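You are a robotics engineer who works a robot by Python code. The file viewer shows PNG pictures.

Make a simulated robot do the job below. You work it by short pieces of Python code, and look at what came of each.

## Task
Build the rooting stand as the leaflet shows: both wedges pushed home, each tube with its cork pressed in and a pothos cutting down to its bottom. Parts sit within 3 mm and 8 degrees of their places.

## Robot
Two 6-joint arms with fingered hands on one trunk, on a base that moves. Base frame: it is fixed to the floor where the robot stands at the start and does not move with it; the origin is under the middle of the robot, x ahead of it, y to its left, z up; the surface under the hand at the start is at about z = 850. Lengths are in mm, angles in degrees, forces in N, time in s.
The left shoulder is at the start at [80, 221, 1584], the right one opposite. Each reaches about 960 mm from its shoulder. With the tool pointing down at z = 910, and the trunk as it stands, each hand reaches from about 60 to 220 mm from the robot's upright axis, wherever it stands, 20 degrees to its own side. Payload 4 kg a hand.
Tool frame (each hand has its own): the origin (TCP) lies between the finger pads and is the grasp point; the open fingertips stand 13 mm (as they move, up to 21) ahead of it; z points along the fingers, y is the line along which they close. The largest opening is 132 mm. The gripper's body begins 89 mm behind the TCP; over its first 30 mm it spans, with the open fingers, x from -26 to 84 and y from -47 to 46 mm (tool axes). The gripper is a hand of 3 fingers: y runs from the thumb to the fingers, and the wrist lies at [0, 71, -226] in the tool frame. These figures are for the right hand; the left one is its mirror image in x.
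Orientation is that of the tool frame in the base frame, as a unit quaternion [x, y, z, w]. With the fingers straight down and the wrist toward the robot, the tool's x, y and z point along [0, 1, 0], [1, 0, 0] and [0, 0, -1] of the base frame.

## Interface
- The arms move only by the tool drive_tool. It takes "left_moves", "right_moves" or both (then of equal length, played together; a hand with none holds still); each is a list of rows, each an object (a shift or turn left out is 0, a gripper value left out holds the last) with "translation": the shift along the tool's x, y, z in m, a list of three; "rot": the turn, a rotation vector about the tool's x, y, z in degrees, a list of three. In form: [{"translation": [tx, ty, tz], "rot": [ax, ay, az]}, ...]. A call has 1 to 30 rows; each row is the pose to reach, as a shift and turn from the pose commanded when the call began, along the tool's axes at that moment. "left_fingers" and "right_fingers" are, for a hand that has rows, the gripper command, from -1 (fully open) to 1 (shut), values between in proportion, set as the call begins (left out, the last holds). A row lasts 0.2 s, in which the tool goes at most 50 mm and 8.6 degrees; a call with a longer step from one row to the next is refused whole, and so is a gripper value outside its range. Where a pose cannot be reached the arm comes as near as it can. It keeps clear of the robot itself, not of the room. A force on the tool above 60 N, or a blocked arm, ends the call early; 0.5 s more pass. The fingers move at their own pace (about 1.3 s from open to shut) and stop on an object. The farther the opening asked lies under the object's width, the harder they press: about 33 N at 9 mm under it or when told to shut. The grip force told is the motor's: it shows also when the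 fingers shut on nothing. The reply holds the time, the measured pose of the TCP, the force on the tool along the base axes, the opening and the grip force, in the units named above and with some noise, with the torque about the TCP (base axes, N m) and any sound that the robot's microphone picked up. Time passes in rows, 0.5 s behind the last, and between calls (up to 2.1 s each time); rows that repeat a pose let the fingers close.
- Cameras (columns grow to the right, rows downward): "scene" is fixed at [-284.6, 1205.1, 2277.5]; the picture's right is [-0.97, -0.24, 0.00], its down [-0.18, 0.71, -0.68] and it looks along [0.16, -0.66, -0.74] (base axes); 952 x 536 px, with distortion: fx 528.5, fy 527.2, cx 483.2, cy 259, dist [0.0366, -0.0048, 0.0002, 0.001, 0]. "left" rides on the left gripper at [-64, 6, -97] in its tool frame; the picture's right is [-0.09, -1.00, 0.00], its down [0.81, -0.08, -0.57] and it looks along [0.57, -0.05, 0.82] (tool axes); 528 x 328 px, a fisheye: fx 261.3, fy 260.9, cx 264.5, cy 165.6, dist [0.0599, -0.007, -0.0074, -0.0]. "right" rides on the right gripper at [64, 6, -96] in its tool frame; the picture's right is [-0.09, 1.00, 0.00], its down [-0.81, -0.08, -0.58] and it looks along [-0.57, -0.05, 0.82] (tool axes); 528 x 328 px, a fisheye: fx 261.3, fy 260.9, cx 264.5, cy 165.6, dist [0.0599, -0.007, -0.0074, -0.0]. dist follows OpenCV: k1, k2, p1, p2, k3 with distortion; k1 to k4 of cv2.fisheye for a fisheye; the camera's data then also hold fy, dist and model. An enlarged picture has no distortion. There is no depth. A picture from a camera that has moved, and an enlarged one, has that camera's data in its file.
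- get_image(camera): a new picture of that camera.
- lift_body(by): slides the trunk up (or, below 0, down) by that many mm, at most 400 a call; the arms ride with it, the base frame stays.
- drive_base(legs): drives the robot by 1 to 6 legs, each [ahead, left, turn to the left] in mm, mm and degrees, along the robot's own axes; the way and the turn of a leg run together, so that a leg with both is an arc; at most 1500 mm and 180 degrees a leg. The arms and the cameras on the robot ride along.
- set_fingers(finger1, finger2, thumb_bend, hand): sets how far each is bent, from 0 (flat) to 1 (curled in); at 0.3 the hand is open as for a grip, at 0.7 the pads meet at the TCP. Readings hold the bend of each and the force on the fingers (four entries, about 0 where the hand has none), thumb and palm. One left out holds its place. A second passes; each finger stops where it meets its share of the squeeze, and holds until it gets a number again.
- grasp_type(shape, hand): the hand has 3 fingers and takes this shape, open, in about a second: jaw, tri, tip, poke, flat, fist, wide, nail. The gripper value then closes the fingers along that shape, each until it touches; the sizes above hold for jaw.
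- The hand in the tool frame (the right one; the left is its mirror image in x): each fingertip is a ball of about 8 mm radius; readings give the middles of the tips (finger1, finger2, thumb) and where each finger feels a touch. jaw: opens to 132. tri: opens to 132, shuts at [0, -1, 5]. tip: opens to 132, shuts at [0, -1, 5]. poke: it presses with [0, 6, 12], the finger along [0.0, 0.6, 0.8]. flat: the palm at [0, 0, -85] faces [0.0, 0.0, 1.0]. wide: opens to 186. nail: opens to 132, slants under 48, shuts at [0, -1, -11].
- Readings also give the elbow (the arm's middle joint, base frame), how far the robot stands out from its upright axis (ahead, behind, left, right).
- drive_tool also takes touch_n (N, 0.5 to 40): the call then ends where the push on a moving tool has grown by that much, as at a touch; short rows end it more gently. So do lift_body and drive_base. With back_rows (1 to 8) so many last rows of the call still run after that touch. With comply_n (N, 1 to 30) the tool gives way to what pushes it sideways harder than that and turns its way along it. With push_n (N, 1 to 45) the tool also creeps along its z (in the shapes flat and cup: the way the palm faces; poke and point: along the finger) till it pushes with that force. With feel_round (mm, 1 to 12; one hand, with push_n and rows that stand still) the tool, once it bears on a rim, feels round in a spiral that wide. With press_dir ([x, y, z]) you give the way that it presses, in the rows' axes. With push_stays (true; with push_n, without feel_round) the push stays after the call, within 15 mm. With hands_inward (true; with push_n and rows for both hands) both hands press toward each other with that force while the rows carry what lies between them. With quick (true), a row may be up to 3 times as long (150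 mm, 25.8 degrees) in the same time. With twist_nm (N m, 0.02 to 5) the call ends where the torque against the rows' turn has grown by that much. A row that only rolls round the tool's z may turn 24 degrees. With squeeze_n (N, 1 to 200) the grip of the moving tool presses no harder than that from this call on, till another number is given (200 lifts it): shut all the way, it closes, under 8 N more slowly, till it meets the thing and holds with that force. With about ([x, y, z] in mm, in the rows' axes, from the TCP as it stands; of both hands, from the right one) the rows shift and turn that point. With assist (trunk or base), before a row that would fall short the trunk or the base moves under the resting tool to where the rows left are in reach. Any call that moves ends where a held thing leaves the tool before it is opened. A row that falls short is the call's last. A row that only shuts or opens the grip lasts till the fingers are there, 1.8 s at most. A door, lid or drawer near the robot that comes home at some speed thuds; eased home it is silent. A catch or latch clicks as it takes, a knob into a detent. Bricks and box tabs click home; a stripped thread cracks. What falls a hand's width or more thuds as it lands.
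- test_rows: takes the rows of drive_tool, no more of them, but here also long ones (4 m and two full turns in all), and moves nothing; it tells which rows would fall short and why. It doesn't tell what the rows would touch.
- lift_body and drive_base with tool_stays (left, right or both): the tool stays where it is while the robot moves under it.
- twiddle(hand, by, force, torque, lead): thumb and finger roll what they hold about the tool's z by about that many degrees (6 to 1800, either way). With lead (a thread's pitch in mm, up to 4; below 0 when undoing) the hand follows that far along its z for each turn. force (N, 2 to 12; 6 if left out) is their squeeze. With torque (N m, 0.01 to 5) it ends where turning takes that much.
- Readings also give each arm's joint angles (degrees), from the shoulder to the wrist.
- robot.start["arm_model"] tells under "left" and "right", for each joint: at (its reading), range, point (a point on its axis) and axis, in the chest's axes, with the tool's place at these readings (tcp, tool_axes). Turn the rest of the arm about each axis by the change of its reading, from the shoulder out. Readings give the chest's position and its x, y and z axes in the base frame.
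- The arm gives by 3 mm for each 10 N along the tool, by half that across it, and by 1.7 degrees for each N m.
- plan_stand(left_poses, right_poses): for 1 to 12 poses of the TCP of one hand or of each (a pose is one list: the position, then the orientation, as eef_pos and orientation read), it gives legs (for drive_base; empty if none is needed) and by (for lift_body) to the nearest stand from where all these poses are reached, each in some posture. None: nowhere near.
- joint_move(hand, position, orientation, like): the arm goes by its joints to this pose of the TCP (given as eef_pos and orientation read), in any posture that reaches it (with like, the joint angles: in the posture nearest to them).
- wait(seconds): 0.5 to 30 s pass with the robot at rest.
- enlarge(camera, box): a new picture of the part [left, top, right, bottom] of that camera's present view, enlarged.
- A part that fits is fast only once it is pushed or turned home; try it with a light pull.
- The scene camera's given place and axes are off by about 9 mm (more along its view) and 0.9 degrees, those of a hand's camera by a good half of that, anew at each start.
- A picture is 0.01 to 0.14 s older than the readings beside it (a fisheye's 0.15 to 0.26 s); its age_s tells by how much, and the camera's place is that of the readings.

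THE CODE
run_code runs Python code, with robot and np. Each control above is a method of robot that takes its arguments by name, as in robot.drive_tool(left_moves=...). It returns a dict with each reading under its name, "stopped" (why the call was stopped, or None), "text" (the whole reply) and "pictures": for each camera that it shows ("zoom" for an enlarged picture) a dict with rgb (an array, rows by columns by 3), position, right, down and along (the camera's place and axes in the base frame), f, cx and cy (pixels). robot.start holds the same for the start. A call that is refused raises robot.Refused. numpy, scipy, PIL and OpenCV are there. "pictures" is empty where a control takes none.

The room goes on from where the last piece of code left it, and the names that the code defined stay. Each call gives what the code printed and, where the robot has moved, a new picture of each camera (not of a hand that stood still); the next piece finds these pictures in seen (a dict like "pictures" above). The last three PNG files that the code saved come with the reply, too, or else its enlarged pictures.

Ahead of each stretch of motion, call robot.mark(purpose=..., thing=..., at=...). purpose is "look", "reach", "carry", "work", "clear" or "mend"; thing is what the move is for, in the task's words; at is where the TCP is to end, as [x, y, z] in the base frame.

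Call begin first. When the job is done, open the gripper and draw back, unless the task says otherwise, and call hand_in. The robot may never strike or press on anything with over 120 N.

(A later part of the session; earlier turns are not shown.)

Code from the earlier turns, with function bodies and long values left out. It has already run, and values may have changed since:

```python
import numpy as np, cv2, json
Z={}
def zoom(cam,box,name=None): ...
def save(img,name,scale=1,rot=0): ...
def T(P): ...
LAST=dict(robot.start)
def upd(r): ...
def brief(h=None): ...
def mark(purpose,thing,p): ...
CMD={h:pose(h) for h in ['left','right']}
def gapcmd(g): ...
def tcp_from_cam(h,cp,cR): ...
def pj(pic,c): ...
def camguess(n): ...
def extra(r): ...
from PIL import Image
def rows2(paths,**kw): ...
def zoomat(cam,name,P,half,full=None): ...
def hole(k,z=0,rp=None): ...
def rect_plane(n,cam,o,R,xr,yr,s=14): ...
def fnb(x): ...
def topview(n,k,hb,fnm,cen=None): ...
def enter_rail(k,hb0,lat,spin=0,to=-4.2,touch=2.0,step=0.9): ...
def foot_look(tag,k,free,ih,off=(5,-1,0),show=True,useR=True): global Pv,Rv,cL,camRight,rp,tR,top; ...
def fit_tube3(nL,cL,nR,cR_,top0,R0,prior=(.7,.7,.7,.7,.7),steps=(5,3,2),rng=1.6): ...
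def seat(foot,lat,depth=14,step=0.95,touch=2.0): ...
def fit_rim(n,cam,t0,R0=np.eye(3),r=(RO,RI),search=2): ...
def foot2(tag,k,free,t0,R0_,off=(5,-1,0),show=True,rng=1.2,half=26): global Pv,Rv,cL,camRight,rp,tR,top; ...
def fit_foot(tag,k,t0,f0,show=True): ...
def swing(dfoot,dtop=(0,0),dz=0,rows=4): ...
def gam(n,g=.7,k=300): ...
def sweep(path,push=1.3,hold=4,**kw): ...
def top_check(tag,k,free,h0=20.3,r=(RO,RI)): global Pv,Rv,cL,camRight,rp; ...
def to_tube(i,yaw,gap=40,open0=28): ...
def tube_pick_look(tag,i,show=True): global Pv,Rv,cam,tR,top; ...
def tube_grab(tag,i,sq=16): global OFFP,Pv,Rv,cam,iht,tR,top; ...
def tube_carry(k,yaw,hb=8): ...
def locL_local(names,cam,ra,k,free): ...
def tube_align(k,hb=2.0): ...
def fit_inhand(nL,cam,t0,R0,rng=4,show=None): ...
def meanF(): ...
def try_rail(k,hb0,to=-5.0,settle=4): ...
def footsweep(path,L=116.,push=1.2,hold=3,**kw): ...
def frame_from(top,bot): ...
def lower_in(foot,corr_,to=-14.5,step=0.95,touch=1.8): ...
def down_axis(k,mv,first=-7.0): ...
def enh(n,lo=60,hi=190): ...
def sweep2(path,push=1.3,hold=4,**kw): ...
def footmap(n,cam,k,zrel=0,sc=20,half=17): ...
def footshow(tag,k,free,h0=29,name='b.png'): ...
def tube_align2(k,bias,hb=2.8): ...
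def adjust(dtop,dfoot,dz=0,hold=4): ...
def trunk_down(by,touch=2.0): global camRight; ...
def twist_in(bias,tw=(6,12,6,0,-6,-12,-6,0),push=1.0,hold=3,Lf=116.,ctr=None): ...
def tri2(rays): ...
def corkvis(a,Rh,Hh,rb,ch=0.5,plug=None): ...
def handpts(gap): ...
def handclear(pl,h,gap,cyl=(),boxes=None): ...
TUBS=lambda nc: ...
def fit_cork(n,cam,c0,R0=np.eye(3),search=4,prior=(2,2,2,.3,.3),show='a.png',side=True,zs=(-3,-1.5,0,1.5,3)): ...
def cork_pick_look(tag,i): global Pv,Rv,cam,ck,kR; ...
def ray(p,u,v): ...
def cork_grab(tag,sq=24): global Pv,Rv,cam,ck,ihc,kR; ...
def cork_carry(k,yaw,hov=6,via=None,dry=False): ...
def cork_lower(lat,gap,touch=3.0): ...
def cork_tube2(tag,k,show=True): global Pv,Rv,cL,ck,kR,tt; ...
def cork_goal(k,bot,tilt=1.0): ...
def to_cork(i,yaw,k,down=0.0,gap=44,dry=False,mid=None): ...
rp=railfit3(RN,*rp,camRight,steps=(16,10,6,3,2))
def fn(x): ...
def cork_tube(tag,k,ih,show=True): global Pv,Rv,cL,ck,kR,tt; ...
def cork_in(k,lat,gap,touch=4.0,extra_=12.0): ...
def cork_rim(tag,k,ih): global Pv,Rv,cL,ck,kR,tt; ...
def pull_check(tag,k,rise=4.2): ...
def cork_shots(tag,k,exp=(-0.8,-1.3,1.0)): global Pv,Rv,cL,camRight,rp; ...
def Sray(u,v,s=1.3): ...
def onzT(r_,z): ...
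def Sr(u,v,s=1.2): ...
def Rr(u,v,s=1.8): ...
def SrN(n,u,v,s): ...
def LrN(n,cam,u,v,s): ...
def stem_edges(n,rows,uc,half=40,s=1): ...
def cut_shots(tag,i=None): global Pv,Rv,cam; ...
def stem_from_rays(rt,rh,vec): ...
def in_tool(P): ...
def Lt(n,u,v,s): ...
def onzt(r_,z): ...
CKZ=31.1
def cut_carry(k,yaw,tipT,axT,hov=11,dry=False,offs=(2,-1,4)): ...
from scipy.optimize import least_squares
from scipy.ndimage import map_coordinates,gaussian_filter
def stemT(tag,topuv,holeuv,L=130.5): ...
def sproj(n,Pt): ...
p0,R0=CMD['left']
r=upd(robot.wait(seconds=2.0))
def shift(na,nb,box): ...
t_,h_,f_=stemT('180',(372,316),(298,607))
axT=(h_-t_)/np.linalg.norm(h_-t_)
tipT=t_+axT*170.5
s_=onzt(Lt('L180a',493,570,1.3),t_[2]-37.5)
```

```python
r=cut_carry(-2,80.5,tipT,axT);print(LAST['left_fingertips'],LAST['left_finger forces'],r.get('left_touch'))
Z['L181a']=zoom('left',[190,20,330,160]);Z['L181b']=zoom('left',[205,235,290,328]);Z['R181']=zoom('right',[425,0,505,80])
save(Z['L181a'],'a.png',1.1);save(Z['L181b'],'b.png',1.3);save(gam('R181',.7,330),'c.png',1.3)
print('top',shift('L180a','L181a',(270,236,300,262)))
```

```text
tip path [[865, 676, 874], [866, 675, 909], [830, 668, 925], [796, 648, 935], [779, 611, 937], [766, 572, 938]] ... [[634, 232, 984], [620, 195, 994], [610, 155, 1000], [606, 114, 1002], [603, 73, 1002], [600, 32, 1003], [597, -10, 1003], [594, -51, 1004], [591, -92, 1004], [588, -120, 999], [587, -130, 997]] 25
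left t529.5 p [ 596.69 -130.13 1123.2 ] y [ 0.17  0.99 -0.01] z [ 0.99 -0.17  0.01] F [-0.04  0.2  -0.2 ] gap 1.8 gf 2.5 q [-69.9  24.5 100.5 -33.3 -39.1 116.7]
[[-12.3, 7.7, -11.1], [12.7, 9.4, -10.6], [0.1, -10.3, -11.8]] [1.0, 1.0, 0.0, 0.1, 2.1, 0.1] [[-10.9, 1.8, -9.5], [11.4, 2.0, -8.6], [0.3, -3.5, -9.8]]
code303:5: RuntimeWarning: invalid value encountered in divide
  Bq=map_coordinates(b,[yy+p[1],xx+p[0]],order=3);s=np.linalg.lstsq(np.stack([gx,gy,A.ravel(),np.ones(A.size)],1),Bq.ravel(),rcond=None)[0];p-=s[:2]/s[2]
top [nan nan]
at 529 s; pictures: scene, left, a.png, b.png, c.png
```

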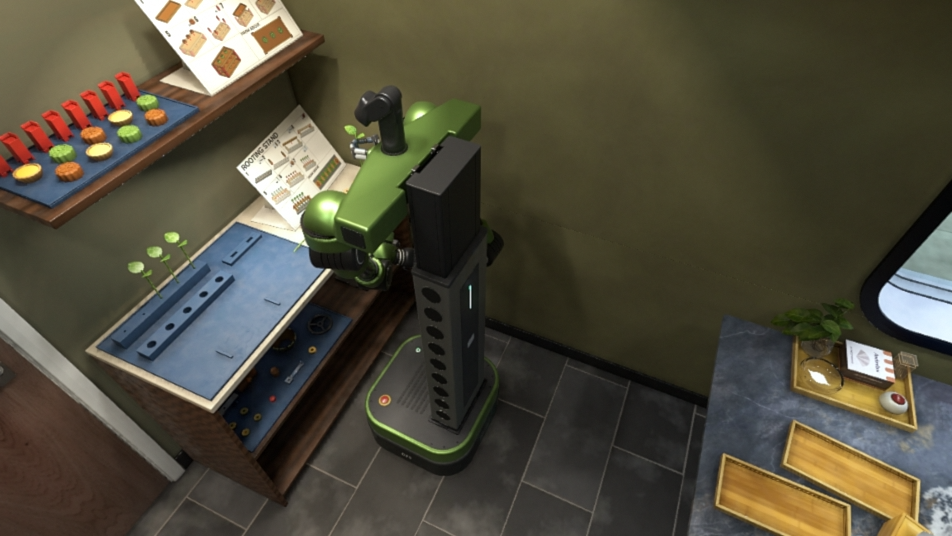

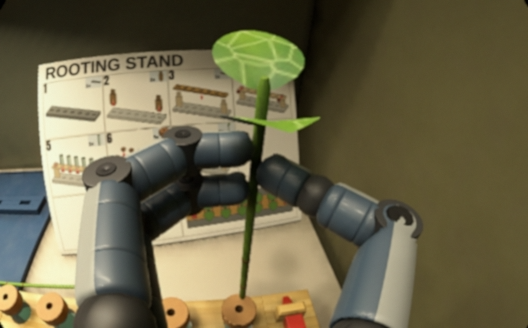

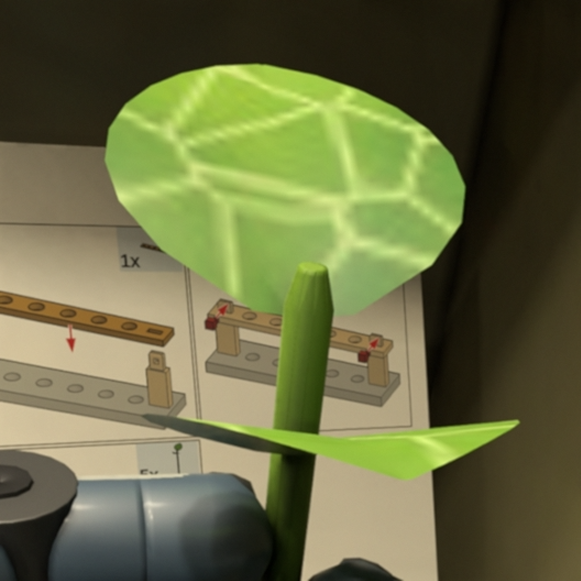

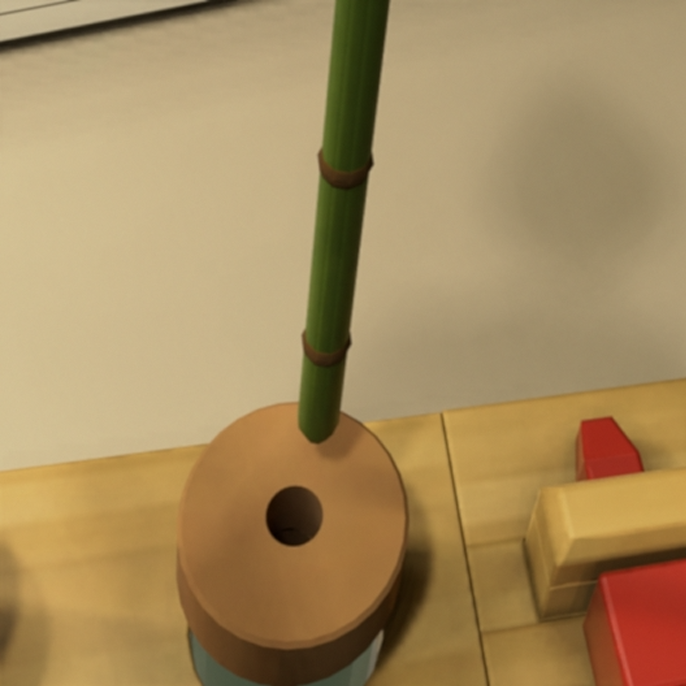

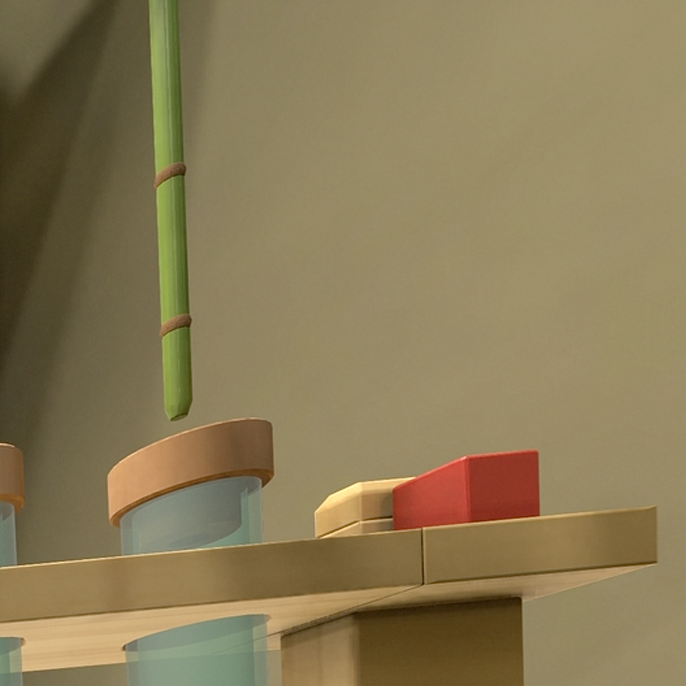

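```python
def ortho(n,cam,P0,e1,e2,r1,r2,res=0.1):
    a=np.arange(r1[0],r1[1]+1e-6,res);b=np.arange(r2[0],r2[1]+1e-6,res);Bq,A=np.meshgrid(b,a,indexing='ij')
    P=P0+A[...,None]*e1+Bq[...,None]*e2;uv=pj(Z[n],(P.reshape(-1,3)-cam[0])@cam[1]).reshape(*A.shape,2).astype(np.float32)
    return cv2.remap(Z[n]['rgb'],uv[...,0],uv[...,1],cv2.INTER_LINEAR).astype(float),a,b
UPZ=np.array([0,0,1.])
def stemline(im,a,b,zr,half=9,c0=0):
    g=gaussian_filter(im[...,1]-im[...,0],(3,1.0));out=[]
    for j in range(0,len(b),5):
        if not zr[0]<=b[j]<=zr[1]: continue
        m=np.abs(a-c0)<half;pr=g[j,m];aa=a[m]
        if im[j,m].max(1).min()==0: continue
        i=pr.argmax();top=np.median(pr[max(0,i-10):i+10]);e=[]
        for sgn in(-1,1):
            q=i+sgn*np.arange(0,60);q=q[(q>=0)&(q<len(pr))];bg=pr[q].min();lv=(top+bg)/2;w=np.where(pr[q]<lv)[0]
            if top-bg<10 or not len(w) or w[0]==0: break
            k=w[0];e.append(aa[q[k-1]]+sgn*0.1*(pr[q[k-1]]-lv)/(pr[q[k-1]]-pr[q[k]]))
        if len(e)==2 and 3.8<e[1]-e[0]<5.6: out.append((b[j],(e[0]+e[1])/2,e[1]-e[0]))
    out=np.array(out);w=np.ones(len(out),bool)
    for _ in range(4): c=np.polyfit(out[w,0],out[w,1],1);e=out[:,1]-np.polyval(c,out[:,0]);w=np.abs(e)<max(0.05,2*e[w].std())
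    return c,out[w],e[w].std()
def bore_left(n,cam,Bg):
    im,a,b=ortho(n,cam,Bg,np.array([0,-1.,0]),np.array([1.,0,0]),(-12,12),(-12,12));L=gaussian_filter(im[...,0],1)
    from scipy.ndimage import label
    ck=np.percentile(L,70);m=(L<0.62*ck)&(im[...,0]>im[...,1]+3)&(im.max(2)>0);lab,nl=label(m);best=None
    for i in range(1,nl+1):
        ar=(lab==i).sum()*0.01
        if 25<ar<50: yy,xx=np.where(lab==i);best=(a[xx].mean(),b[yy].mean(),np.sqrt(ar/np.pi))
    return Bg+np.array([best[1],-best[0],0]),best[2]
def cork_right(n,cam,Bg):
    d=Bg-cam[0];d[2]=0;d/=np.linalg.norm(d);e1=np.array([d[1],-d[0],0]);im,a,b=ortho(n,cam,Bg,e1,UPZ,(-24,24),(-20,70))
    g=gaussian_filter(im[...,0]-im[...,1],(2,1));E=[]
    for j in np.where((b>-14)&(b<4))[0][::3]:
        pr=g[j];gr=np.gradient(pr);mL=(a<-9)&(a>-22);mR=(a>9)&(a<22);i=np.where(mL)[0][gr[mL].argmax()];k=np.where(mR)[0][gr[mR].argmin()];E.append((b[j],a[i],a[k]))
    E=np.array(E);w=E[:,2]-E[:,1];ok=np.abs(w-np.percentile(w[w<30.6],85))<0.35
    return (E[ok,1]+E[ok,2]).mean()/2,w[ok].mean(),(E[ok,0].min(),E[ok,0].max()),e1,im,a,b
def stem_vs_bore(tag,k,zl=(8,60),zr=(14,65)):
    B0=hole(k,CKZ,rp)+[0.3,-0.6,0];cl=camguess('L%sb'%tag);cr=camguess('R'+tag)
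    Bl,rb=bore_left('L%sb'%tag,cl,B0);d=Bl-cl[0];d[2]=0;d/=np.linalg.norm(d);el=np.array([d[1],-d[0],0])
    iml,a,b=ortho('L%sb'%tag,cl,Bl,el,UPZ,(-24,24),(-20,70));c1,o1,s1=stemline(iml,a,b,zl,12)
    cx,w,zz,er,imr,a,b=cork_right('R'+tag,cr,B0);c2,o2,s2=stemline(imr,a,b,zr,14,cx)
    M=np.array([el[:2],er[:2]]);dl=np.linalg.solve(M,[c1[1],c2[1]-cx]);sl=np.linalg.solve(M,[c1[0],c2[0]])
    print('bore(left) -model',(Bl-B0).round(2),'r %.2f'%rb,'| right cx %.2f w %.2f z'%(cx,w),np.round(zz,1),'| lat L %.2f (n%d s%.2f w%.2f) R %.2f (n%d s%.2f w%.2f)'%(c1[1],len(o1),s1,o1[:,2].mean(),c2[1]-cx,len(o2),s2,o2[:,2].mean()))
    print('stem - bore at cork top',dl.round(2),'lean (deg, n,u)',np.degrees(sl).round(2))
    V=np.hstack([iml,imr])[::-1].astype(np.uint8).copy()
    for off,c,x0 in((0,c1,0),(len(a),c2,cx)):
        f=lambda x,z:(int(round(off+(x+24)*10)),int(round((70-z)*10)));cv2.line(V,f(np.polyval(c,70),70),f(np.polyval(c,-5),-5),(255,0,0),1);cv2.drawMarker(V,f(x0,0),(0,0,255),cv2.MARKER_CROSS,20)
    Image.fromarray(V).save('o.png');return dl,sl
dl,sl=stem_vs_bore('181',-2,zl=(18,60))
```

```text
bore(left) -model [0.62 3.05 0.  ] r 3.54 | right cx -3.47 w 29.13 z [-7.4  3.7] | lat L 1.32 (n54 s0.03 w4.42) R -1.16 (n87 s0.02 w4.75)
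stem - bore at cork top [ 4.14 -2.12] lean (deg, n,u) [ 0.59 -0.49]
at 529 s; pictures: o.png
```

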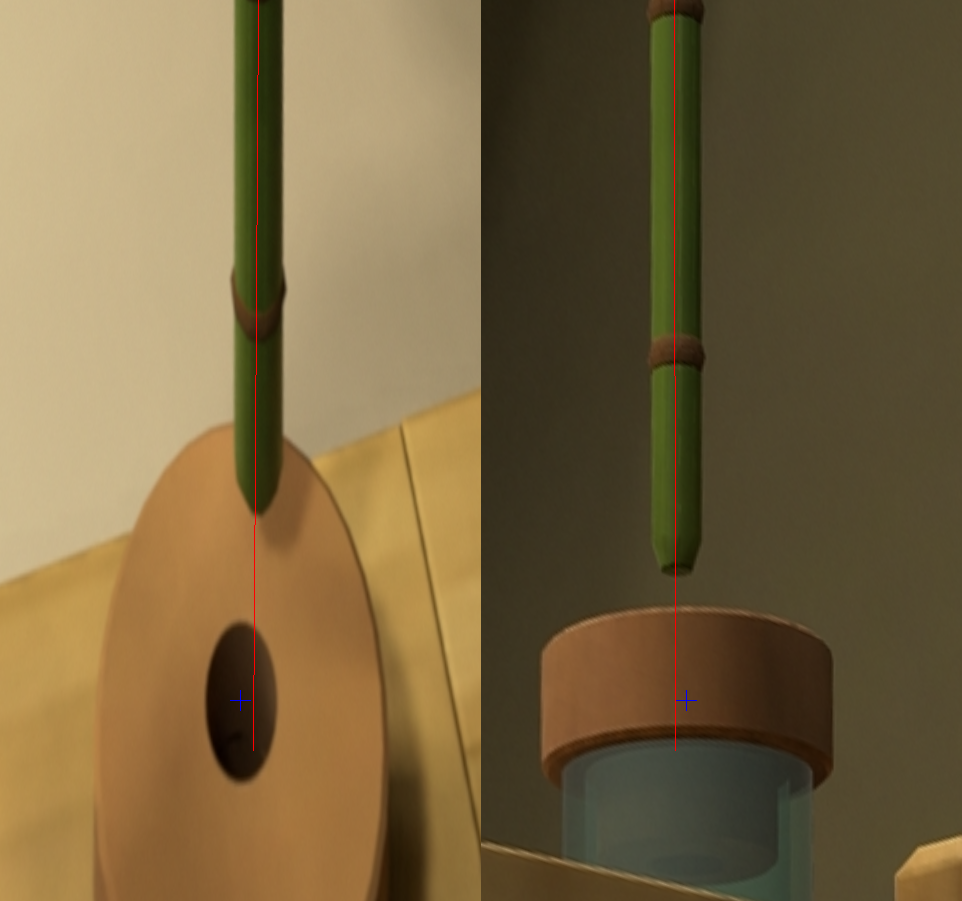

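```python
RB={-2:[425,0,505,80],-1:[378,0,458,80],0:[322,0,402,80],1:[258,0,338,80],2:[197,0,277,80]}
def shots2(tag,k):
    Z['L%sb'%tag]=zoom('left',[205,235,290,328]);Z['R'+tag]=zoom('right',RB[k])
p0,R0=CMD['left'];g=p0+[-4.1,1.5,0]
mark('carry','pothos cutting',g)
r=rows2({'left':[(g,R0)]*5});brief('left');print(LAST['left_finger forces'],r.get('left_touch'))
shots2('182',-2);dl,sl=stem_vs_bore('182',-2,zl=(18,60),zr=(18,65))
```

```text
left t530.5 p [ 592.98 -128.94 1123.1 ] y [ 0.17  0.99 -0.01] z [ 0.99 -0.17  0.01] F [ 0.55  0.82 -0.6 ] gap 1.8 gf 2.3 q [-70.2  24.1 101.1 -33.7 -39.4 117. ]
[0.9, 1.0, 0.0, 0.0, 2.1, 0.1] [[-10.8, 2.1, -8.8], [11.8, 2.4, -9.6], [0.0, -3.1, -9.9]]
bore(left) -model [0.47 1.94 0.  ] r 3.53 | right cx -3.54 w 29.14 z [-7.4  3.7] | lat L -0.01 (n65 s0.03 w4.76) R -0.87 (n83 s0.02 w4.83)
stem - bore at cork top [ 1.7  -0.35] lean (deg, n,u) [-0.22  0.24]
at 531 s; pictures: scene, left, o.png
```

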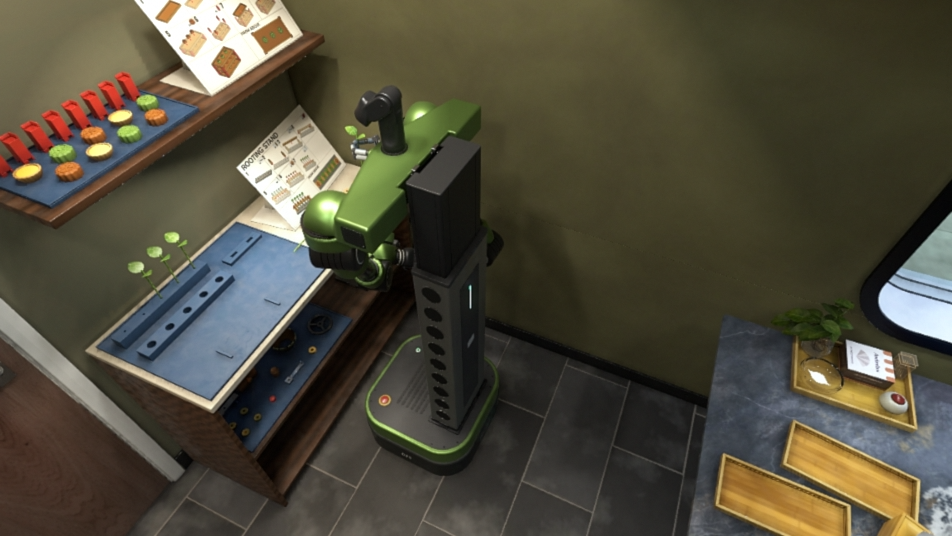

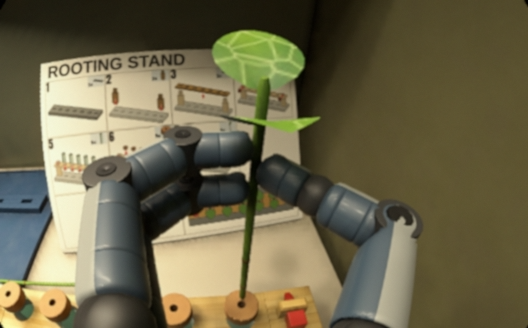

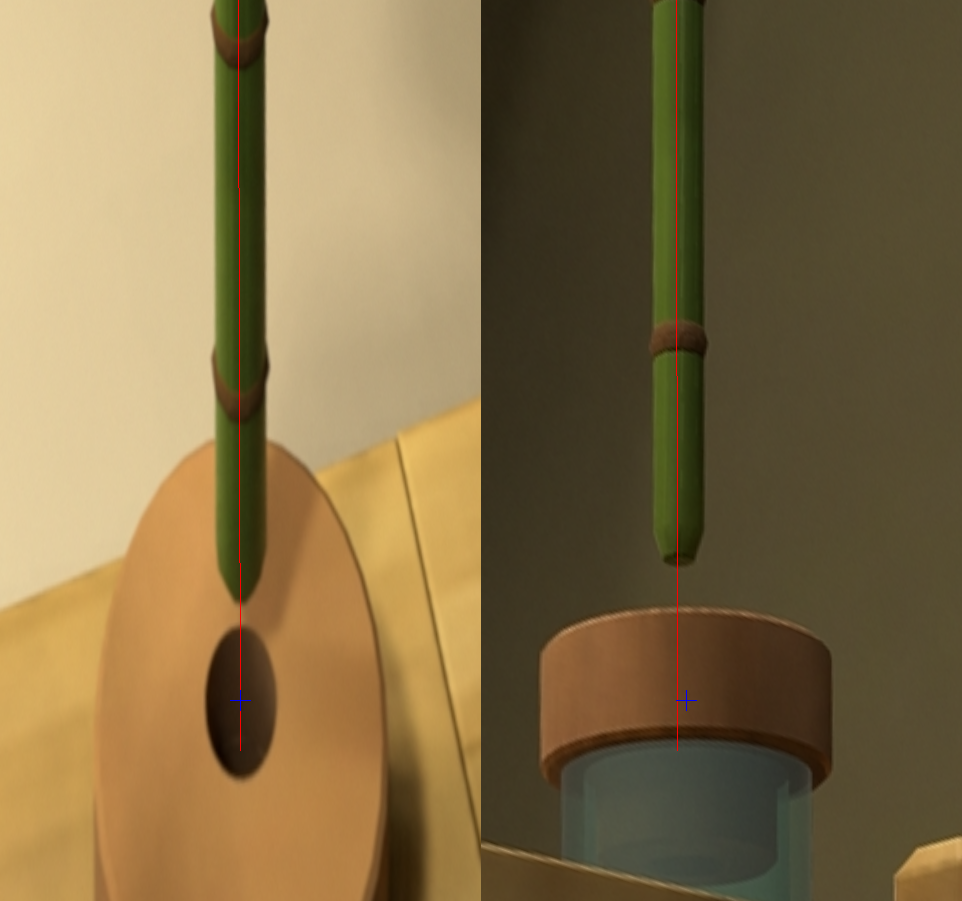

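```python
p0,R0=CMD['left'];d=np.array([-1.8,0.35,0])
mark('carry','pothos cutting into the cork',p0+d+[0,0,-18])
r=rows2({'left':[(p0+d+[0,0,z],R0) for z in (-2,-4.5,-7,-9.5,-12,-15,-18,-18,-18)]});brief('left');print(LAST['left_finger forces'],r.get('left_touch'))
shots2('183',-2);save(Z['L183b'],'a.png',1.3);save(gam('R183',.7,330),'b.png',1.3)
```

```text
left t532.4 p [ 591.83 -128.76 1105.5 ] y [ 0.17  0.99 -0.01] z [ 0.99 -0.17  0.01] F [ 0.77 -0.25  1.4 ] gap 1.8 gf 2.2 q [-70.5  22.7 100.  -35.9 -37.4 119.6]
[1.0, 1.0, 0.0, 0.1, 2.0, 0.0] [[-11.2, 2.3, -9.1], [12.0, 1.8, -9.8], [0.1, -3.3, -9.6]]
at 532 s; pictures: scene, left, a.png, b.png
```

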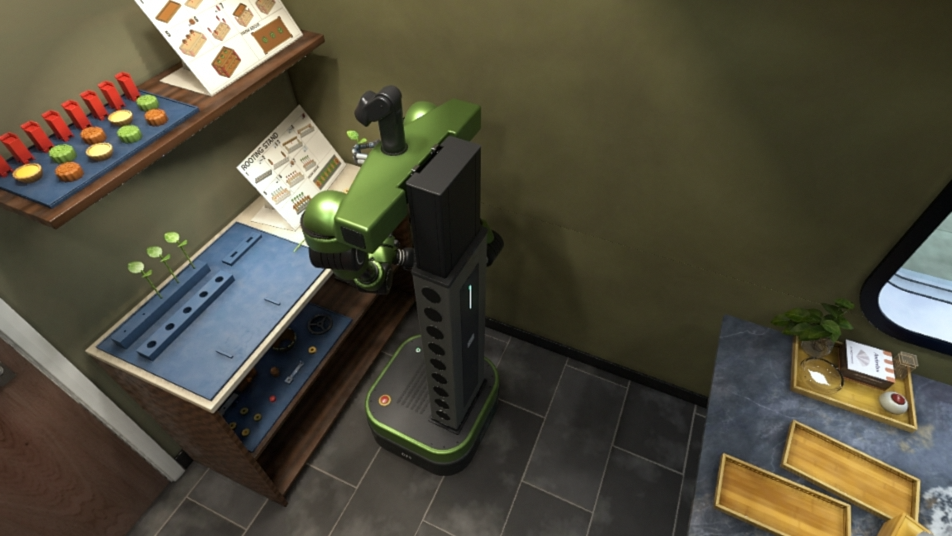

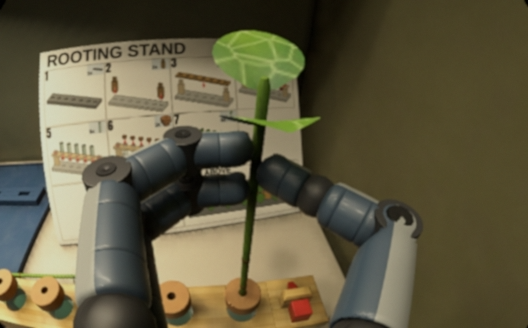

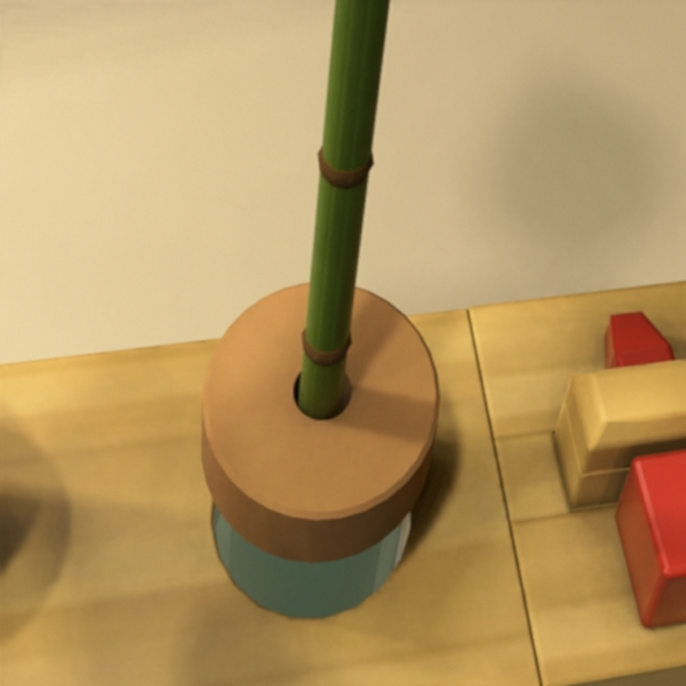

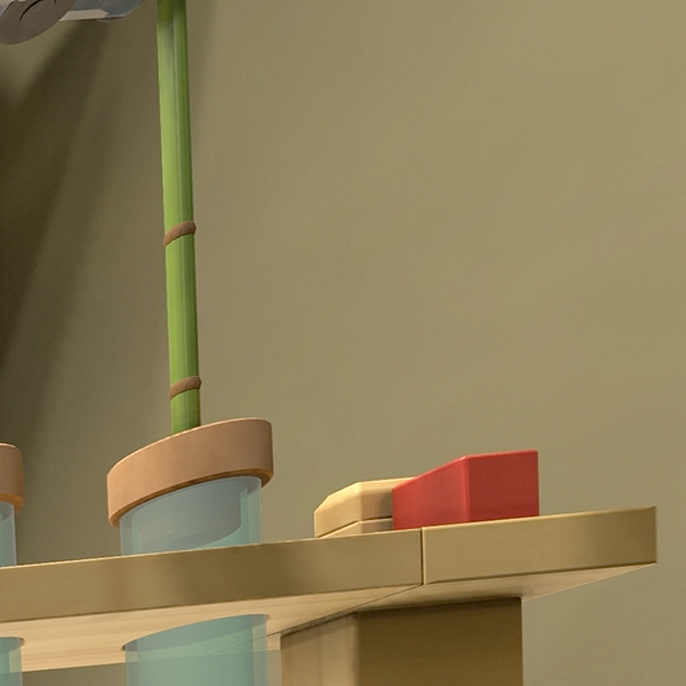

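```python
cam=camguess('L183b');Pv,Rv=tcp_from_cam('left',*cam);p0,R0=CMD['left'];print(Pv,p0)
zs=[4,10,17,25,34,44,54,64,73,81,87,90,90,90]
mark('carry','pothos cutting into the tube',p0-[0,0,90])
r=rows2({'left':[(p0-[0,0,z],R0) for z in zs]});brief('left');print(LAST['left_finger forces'],r.get('left_touch'))
Z['L184b']=zoom('left',[170,110,330,270]);Z['R184']=zoom('right',[405,0,528,180]);save(Z['L184b'],'a.png',1.3);save(gam('R184',.7,330),'b.png',1.7)
cam=camguess('L184b');Pv,Rv=tcp_from_cam('left',*cam);print(Pv)
```

```text
[ 591.72 -127.02 1103.89] [ 592.52 -129.35 1105.5 ]
left t535.3 p [ 590.33 -127.94 1016.1 ] y [ 0.17  0.99 -0.01] z [ 0.99 -0.17  0.01] F [-1.37 -0.28  0.1 ] gap 1.8 gf 1.7 q [-70.4  18.   91.2 -50.4 -27.4 136.7]
[1.1, 0.7, 0.1, 0.0, 2.0, 0.0] [[-11.8, 1.2, -8.5], [10.8, 1.8, -8.6], [-0.6, -3.1, -8.6]]
[ 592.56 -126.61 1015.31]
at 535 s; pictures: scene, left, a.png, b.png
```

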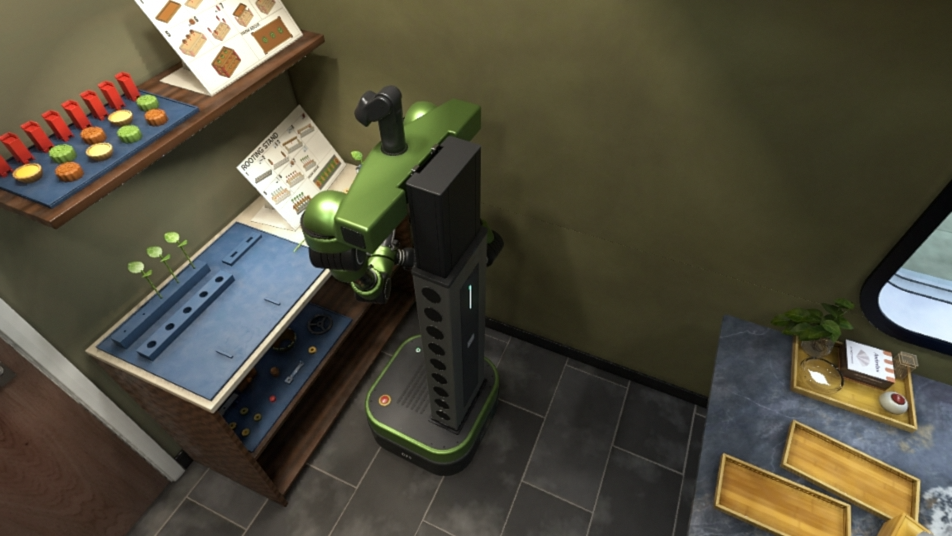

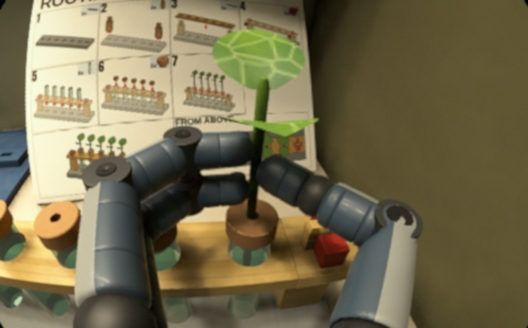

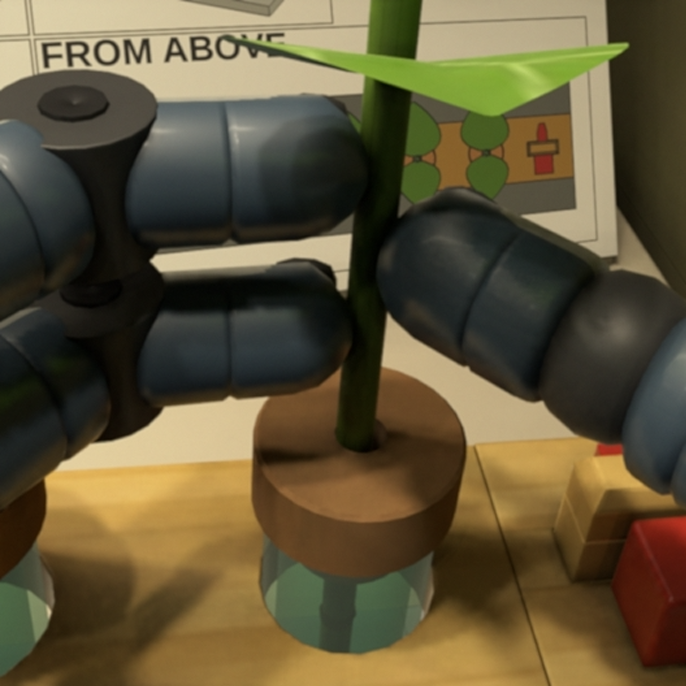

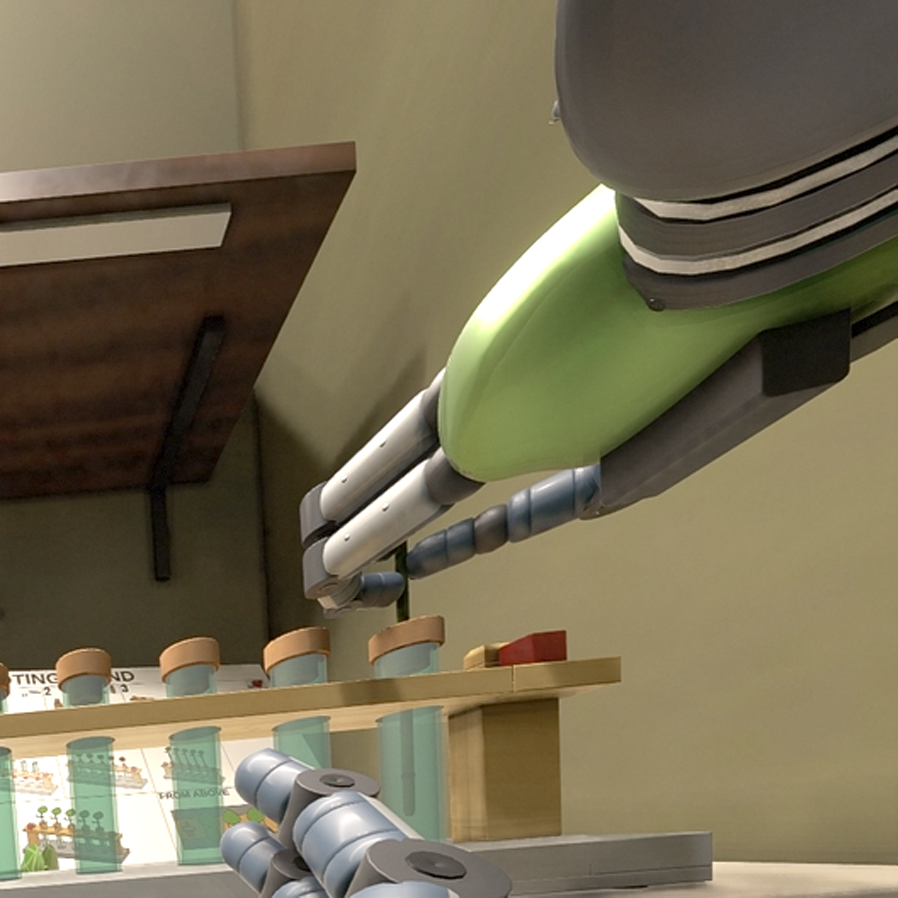

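```python
p0,R0=CMD['left'];g=p0+[1.0,0,-5.5]
r=rows2({'left':[(p0+[0.6,0,-3],R0),(g,R0),(g,R0)]})
mark('clear','pothos cutting',g)
r=rows2({'left':[(g,R0)]*5},left_fingers=gapcmd(44));brief('left');print(LAST['left_fingertips'],LAST['left_finger forces'])
Z['L185b']=zoom('left',[170,60,370,260]);Z['R185']=zoom('right',[425,0,515,170]);save(Z['L185b'],'a.png',1.3);save(gam('R185',.7,330),'b.png',1.7)
```

```text
left t538.4 p [ 591.45 -127.41 1009.9 ] y [ 0.17  0.99 -0.01] z [ 0.99 -0.17  0.01] F [-0.86 -0.28  0.6 ] gap 42.7 gf 0.1 q [-70.3  17.9  90.3 -51.6 -26.8 138.2]
[[-12.7, 29.8, -10.2], [12.1, 30.2, -10.0], [0.2, -30.3, -11.8]] [0.0, 0.0, 0.0, 0.0, 0.1, 0.0]
at 538 s; pictures: scene, left, a.png, b.png
```

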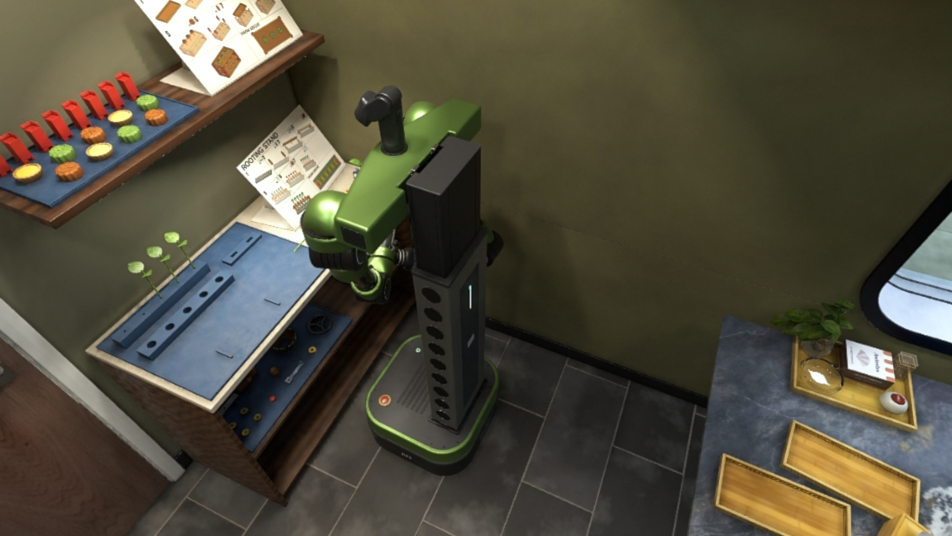

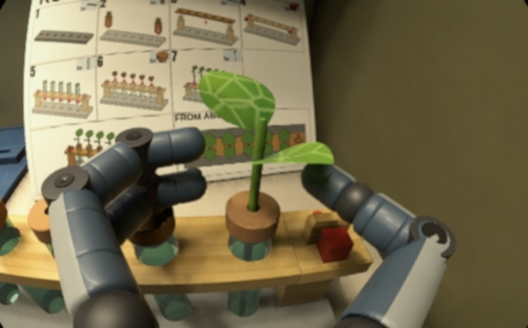

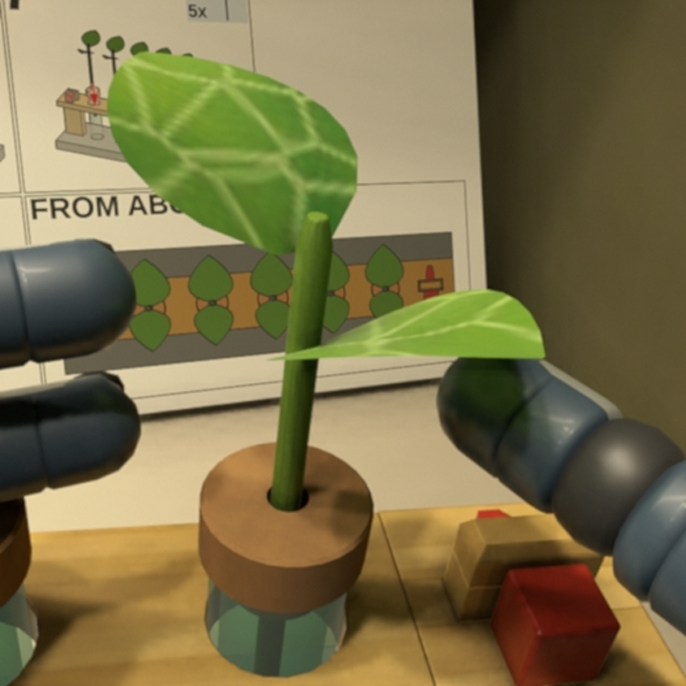

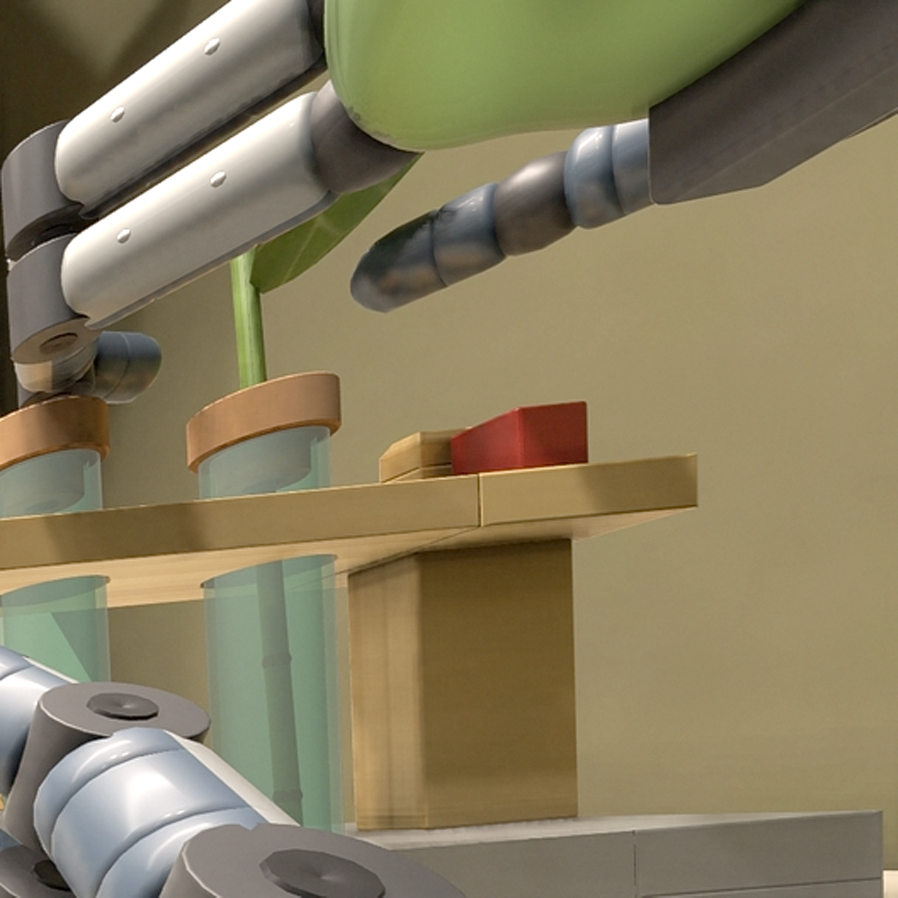

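```python
cam=camguess('L185b');Pv,Rv=tcp_from_cam('left',*cam);print(Pv,CMD['left'][0])
Z['L185c']=zoom('left',[215,175,295,265]);camc=camguess('L185c');save(Z['L185c'],'a.png',1.3)
# leaf outline in 3D from the earlier close pictures (two left views of the cutting in its holder)
save(Z['L177a'],'b.png',1.3)
B0=hole(-2,CKZ,rp)+[0.3,-0.6,0]
o,d=LrN('L185b',cam,287,495,1.3);Bl=o+d*(B0[2]-o[2])/d[2];print('bore',Bl,B0)
o,d=LrN('L185b',cam,317,217,1.3);s=np.linalg.norm((Bl-o)[:2])/np.linalg.norm(d[:2]);top=o+d*s;print('top',top)
o,d=LrN('L185b',cam,544,357,1.3)
ss=np.arange(30,110,0.1);P=o+ss[:,None]*d
for zt in (top[2]-4.5,): 
    q=P[np.abs(P[:,2]-zt).argmin()];print('small tip',q,(q-top).round(1),np.degrees(np.arctan2(-(q-top)[1],-(q-top)[0])))
rr=np.linalg.norm((P-top)[:,:2],axis=1);i=np.where(np.diff(np.sign(rr-38)))[0];print([((P[j]-top).round(1),np.degrees(np.arctan2(-(P[j]-top)[1],-(P[j]-top)[0])).round(1)) for j in i])
zoomat('scene','S185',B0+[0,0,45],(24,16));save(Z['S185'],'c.png',1.0)
```

```text
[ 593.23 -127.74 1010.  ] [ 593.52 -129.35 1010.  ]
bore [ 588.81 -129.57  981.58] [ 585.65 -130.04  981.58]
top [ 588.89 -129.23 1033.38]
small tip [ 561.95 -152.4  1028.86] [-26.9 -23.2  -4.5] 40.69898985702636
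[(array([-32.5, -19.7,  -0.6]), np.float64(31.3))]
at 538 s; pictures: a.png, b.png, c.png
```

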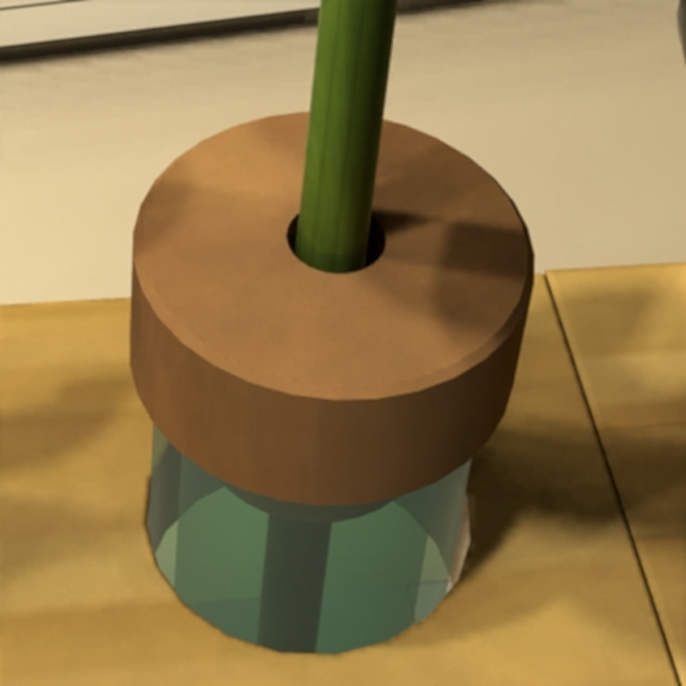

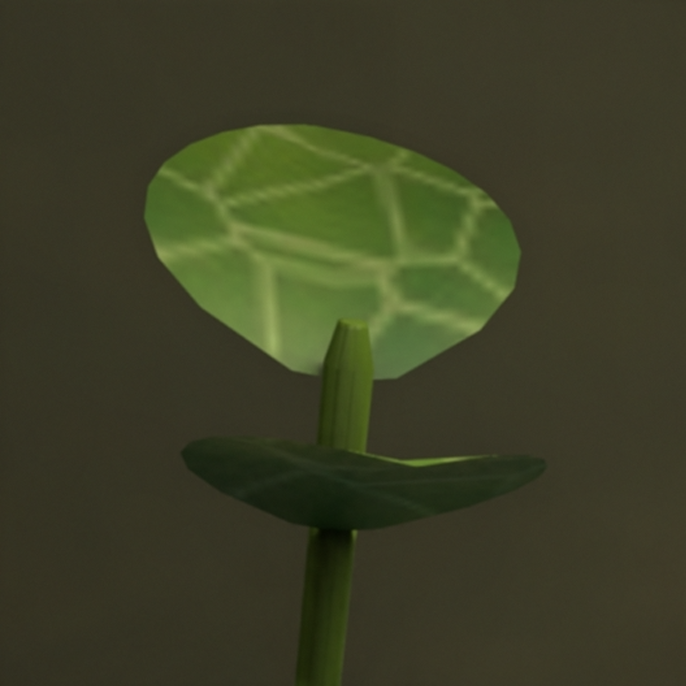

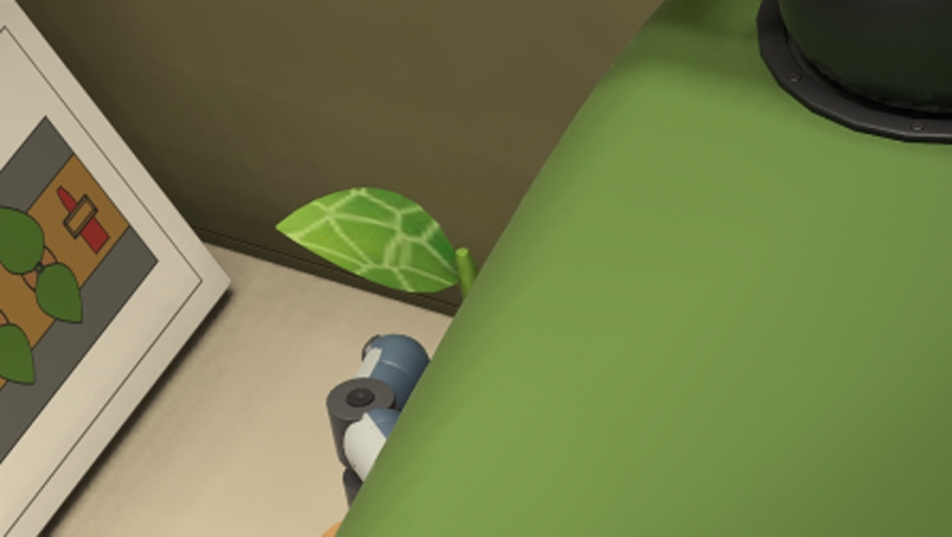

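```python
def side_ortho(n,k,zr=(-135,75),res=0.2,w=24):
    cr=camguess(n);B0=hole(k,CKZ,rp);d=B0-cr[0];d[2]=0;d/=np.linalg.norm(d);e1=np.array([d[1],-d[0],0])
    im,a,b=ortho(n,cr,B0,e1,UPZ,(-w,w),zr,res);V=(255*(im[::-1]/255)**0.7).astype(np.uint8).copy()
    for z in range(int(np.ceil(zr[0]/10))*10,zr[1],10):
        y=int(round((b[-1]-z)/res));cv2.line(V,(0,y),(14,y),(255,0,0),1);cv2.putText(V,str(z),(15,y+4),cv2.FONT_HERSHEY_SIMPLEX,0.4,(255,255,0),1)
    return V
Z['R185b']=zoom('right',[435,85,515,165])
V=np.hstack([side_ortho('R182',-2,(-125,75)),side_ortho('R185',-2,(-125,75)),side_ortho('R185b',-2,(-125,75))]);Image.fromarray(V).save('o.png')
```

```text
at 538 s; pictures: o.png
```

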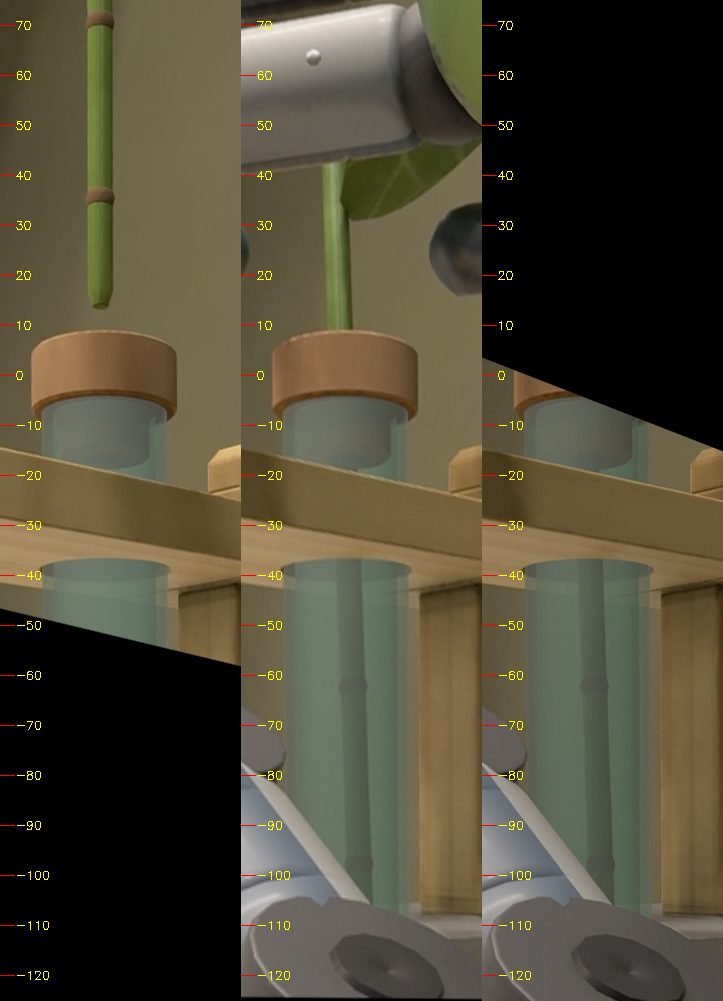

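```python
Z['L186a']=zoom('left',[195,120,312,175]);save(Z['L186a'],'a.png',2.4)
Z['L186b']=zoom('left',[245,125,340,180]);save(Z['L186b'],'b.png',2.0)
save(Z['S177'],'c.png',1.3)
```

```text
at 538 s; pictures: a.png, b.png, c.png
```

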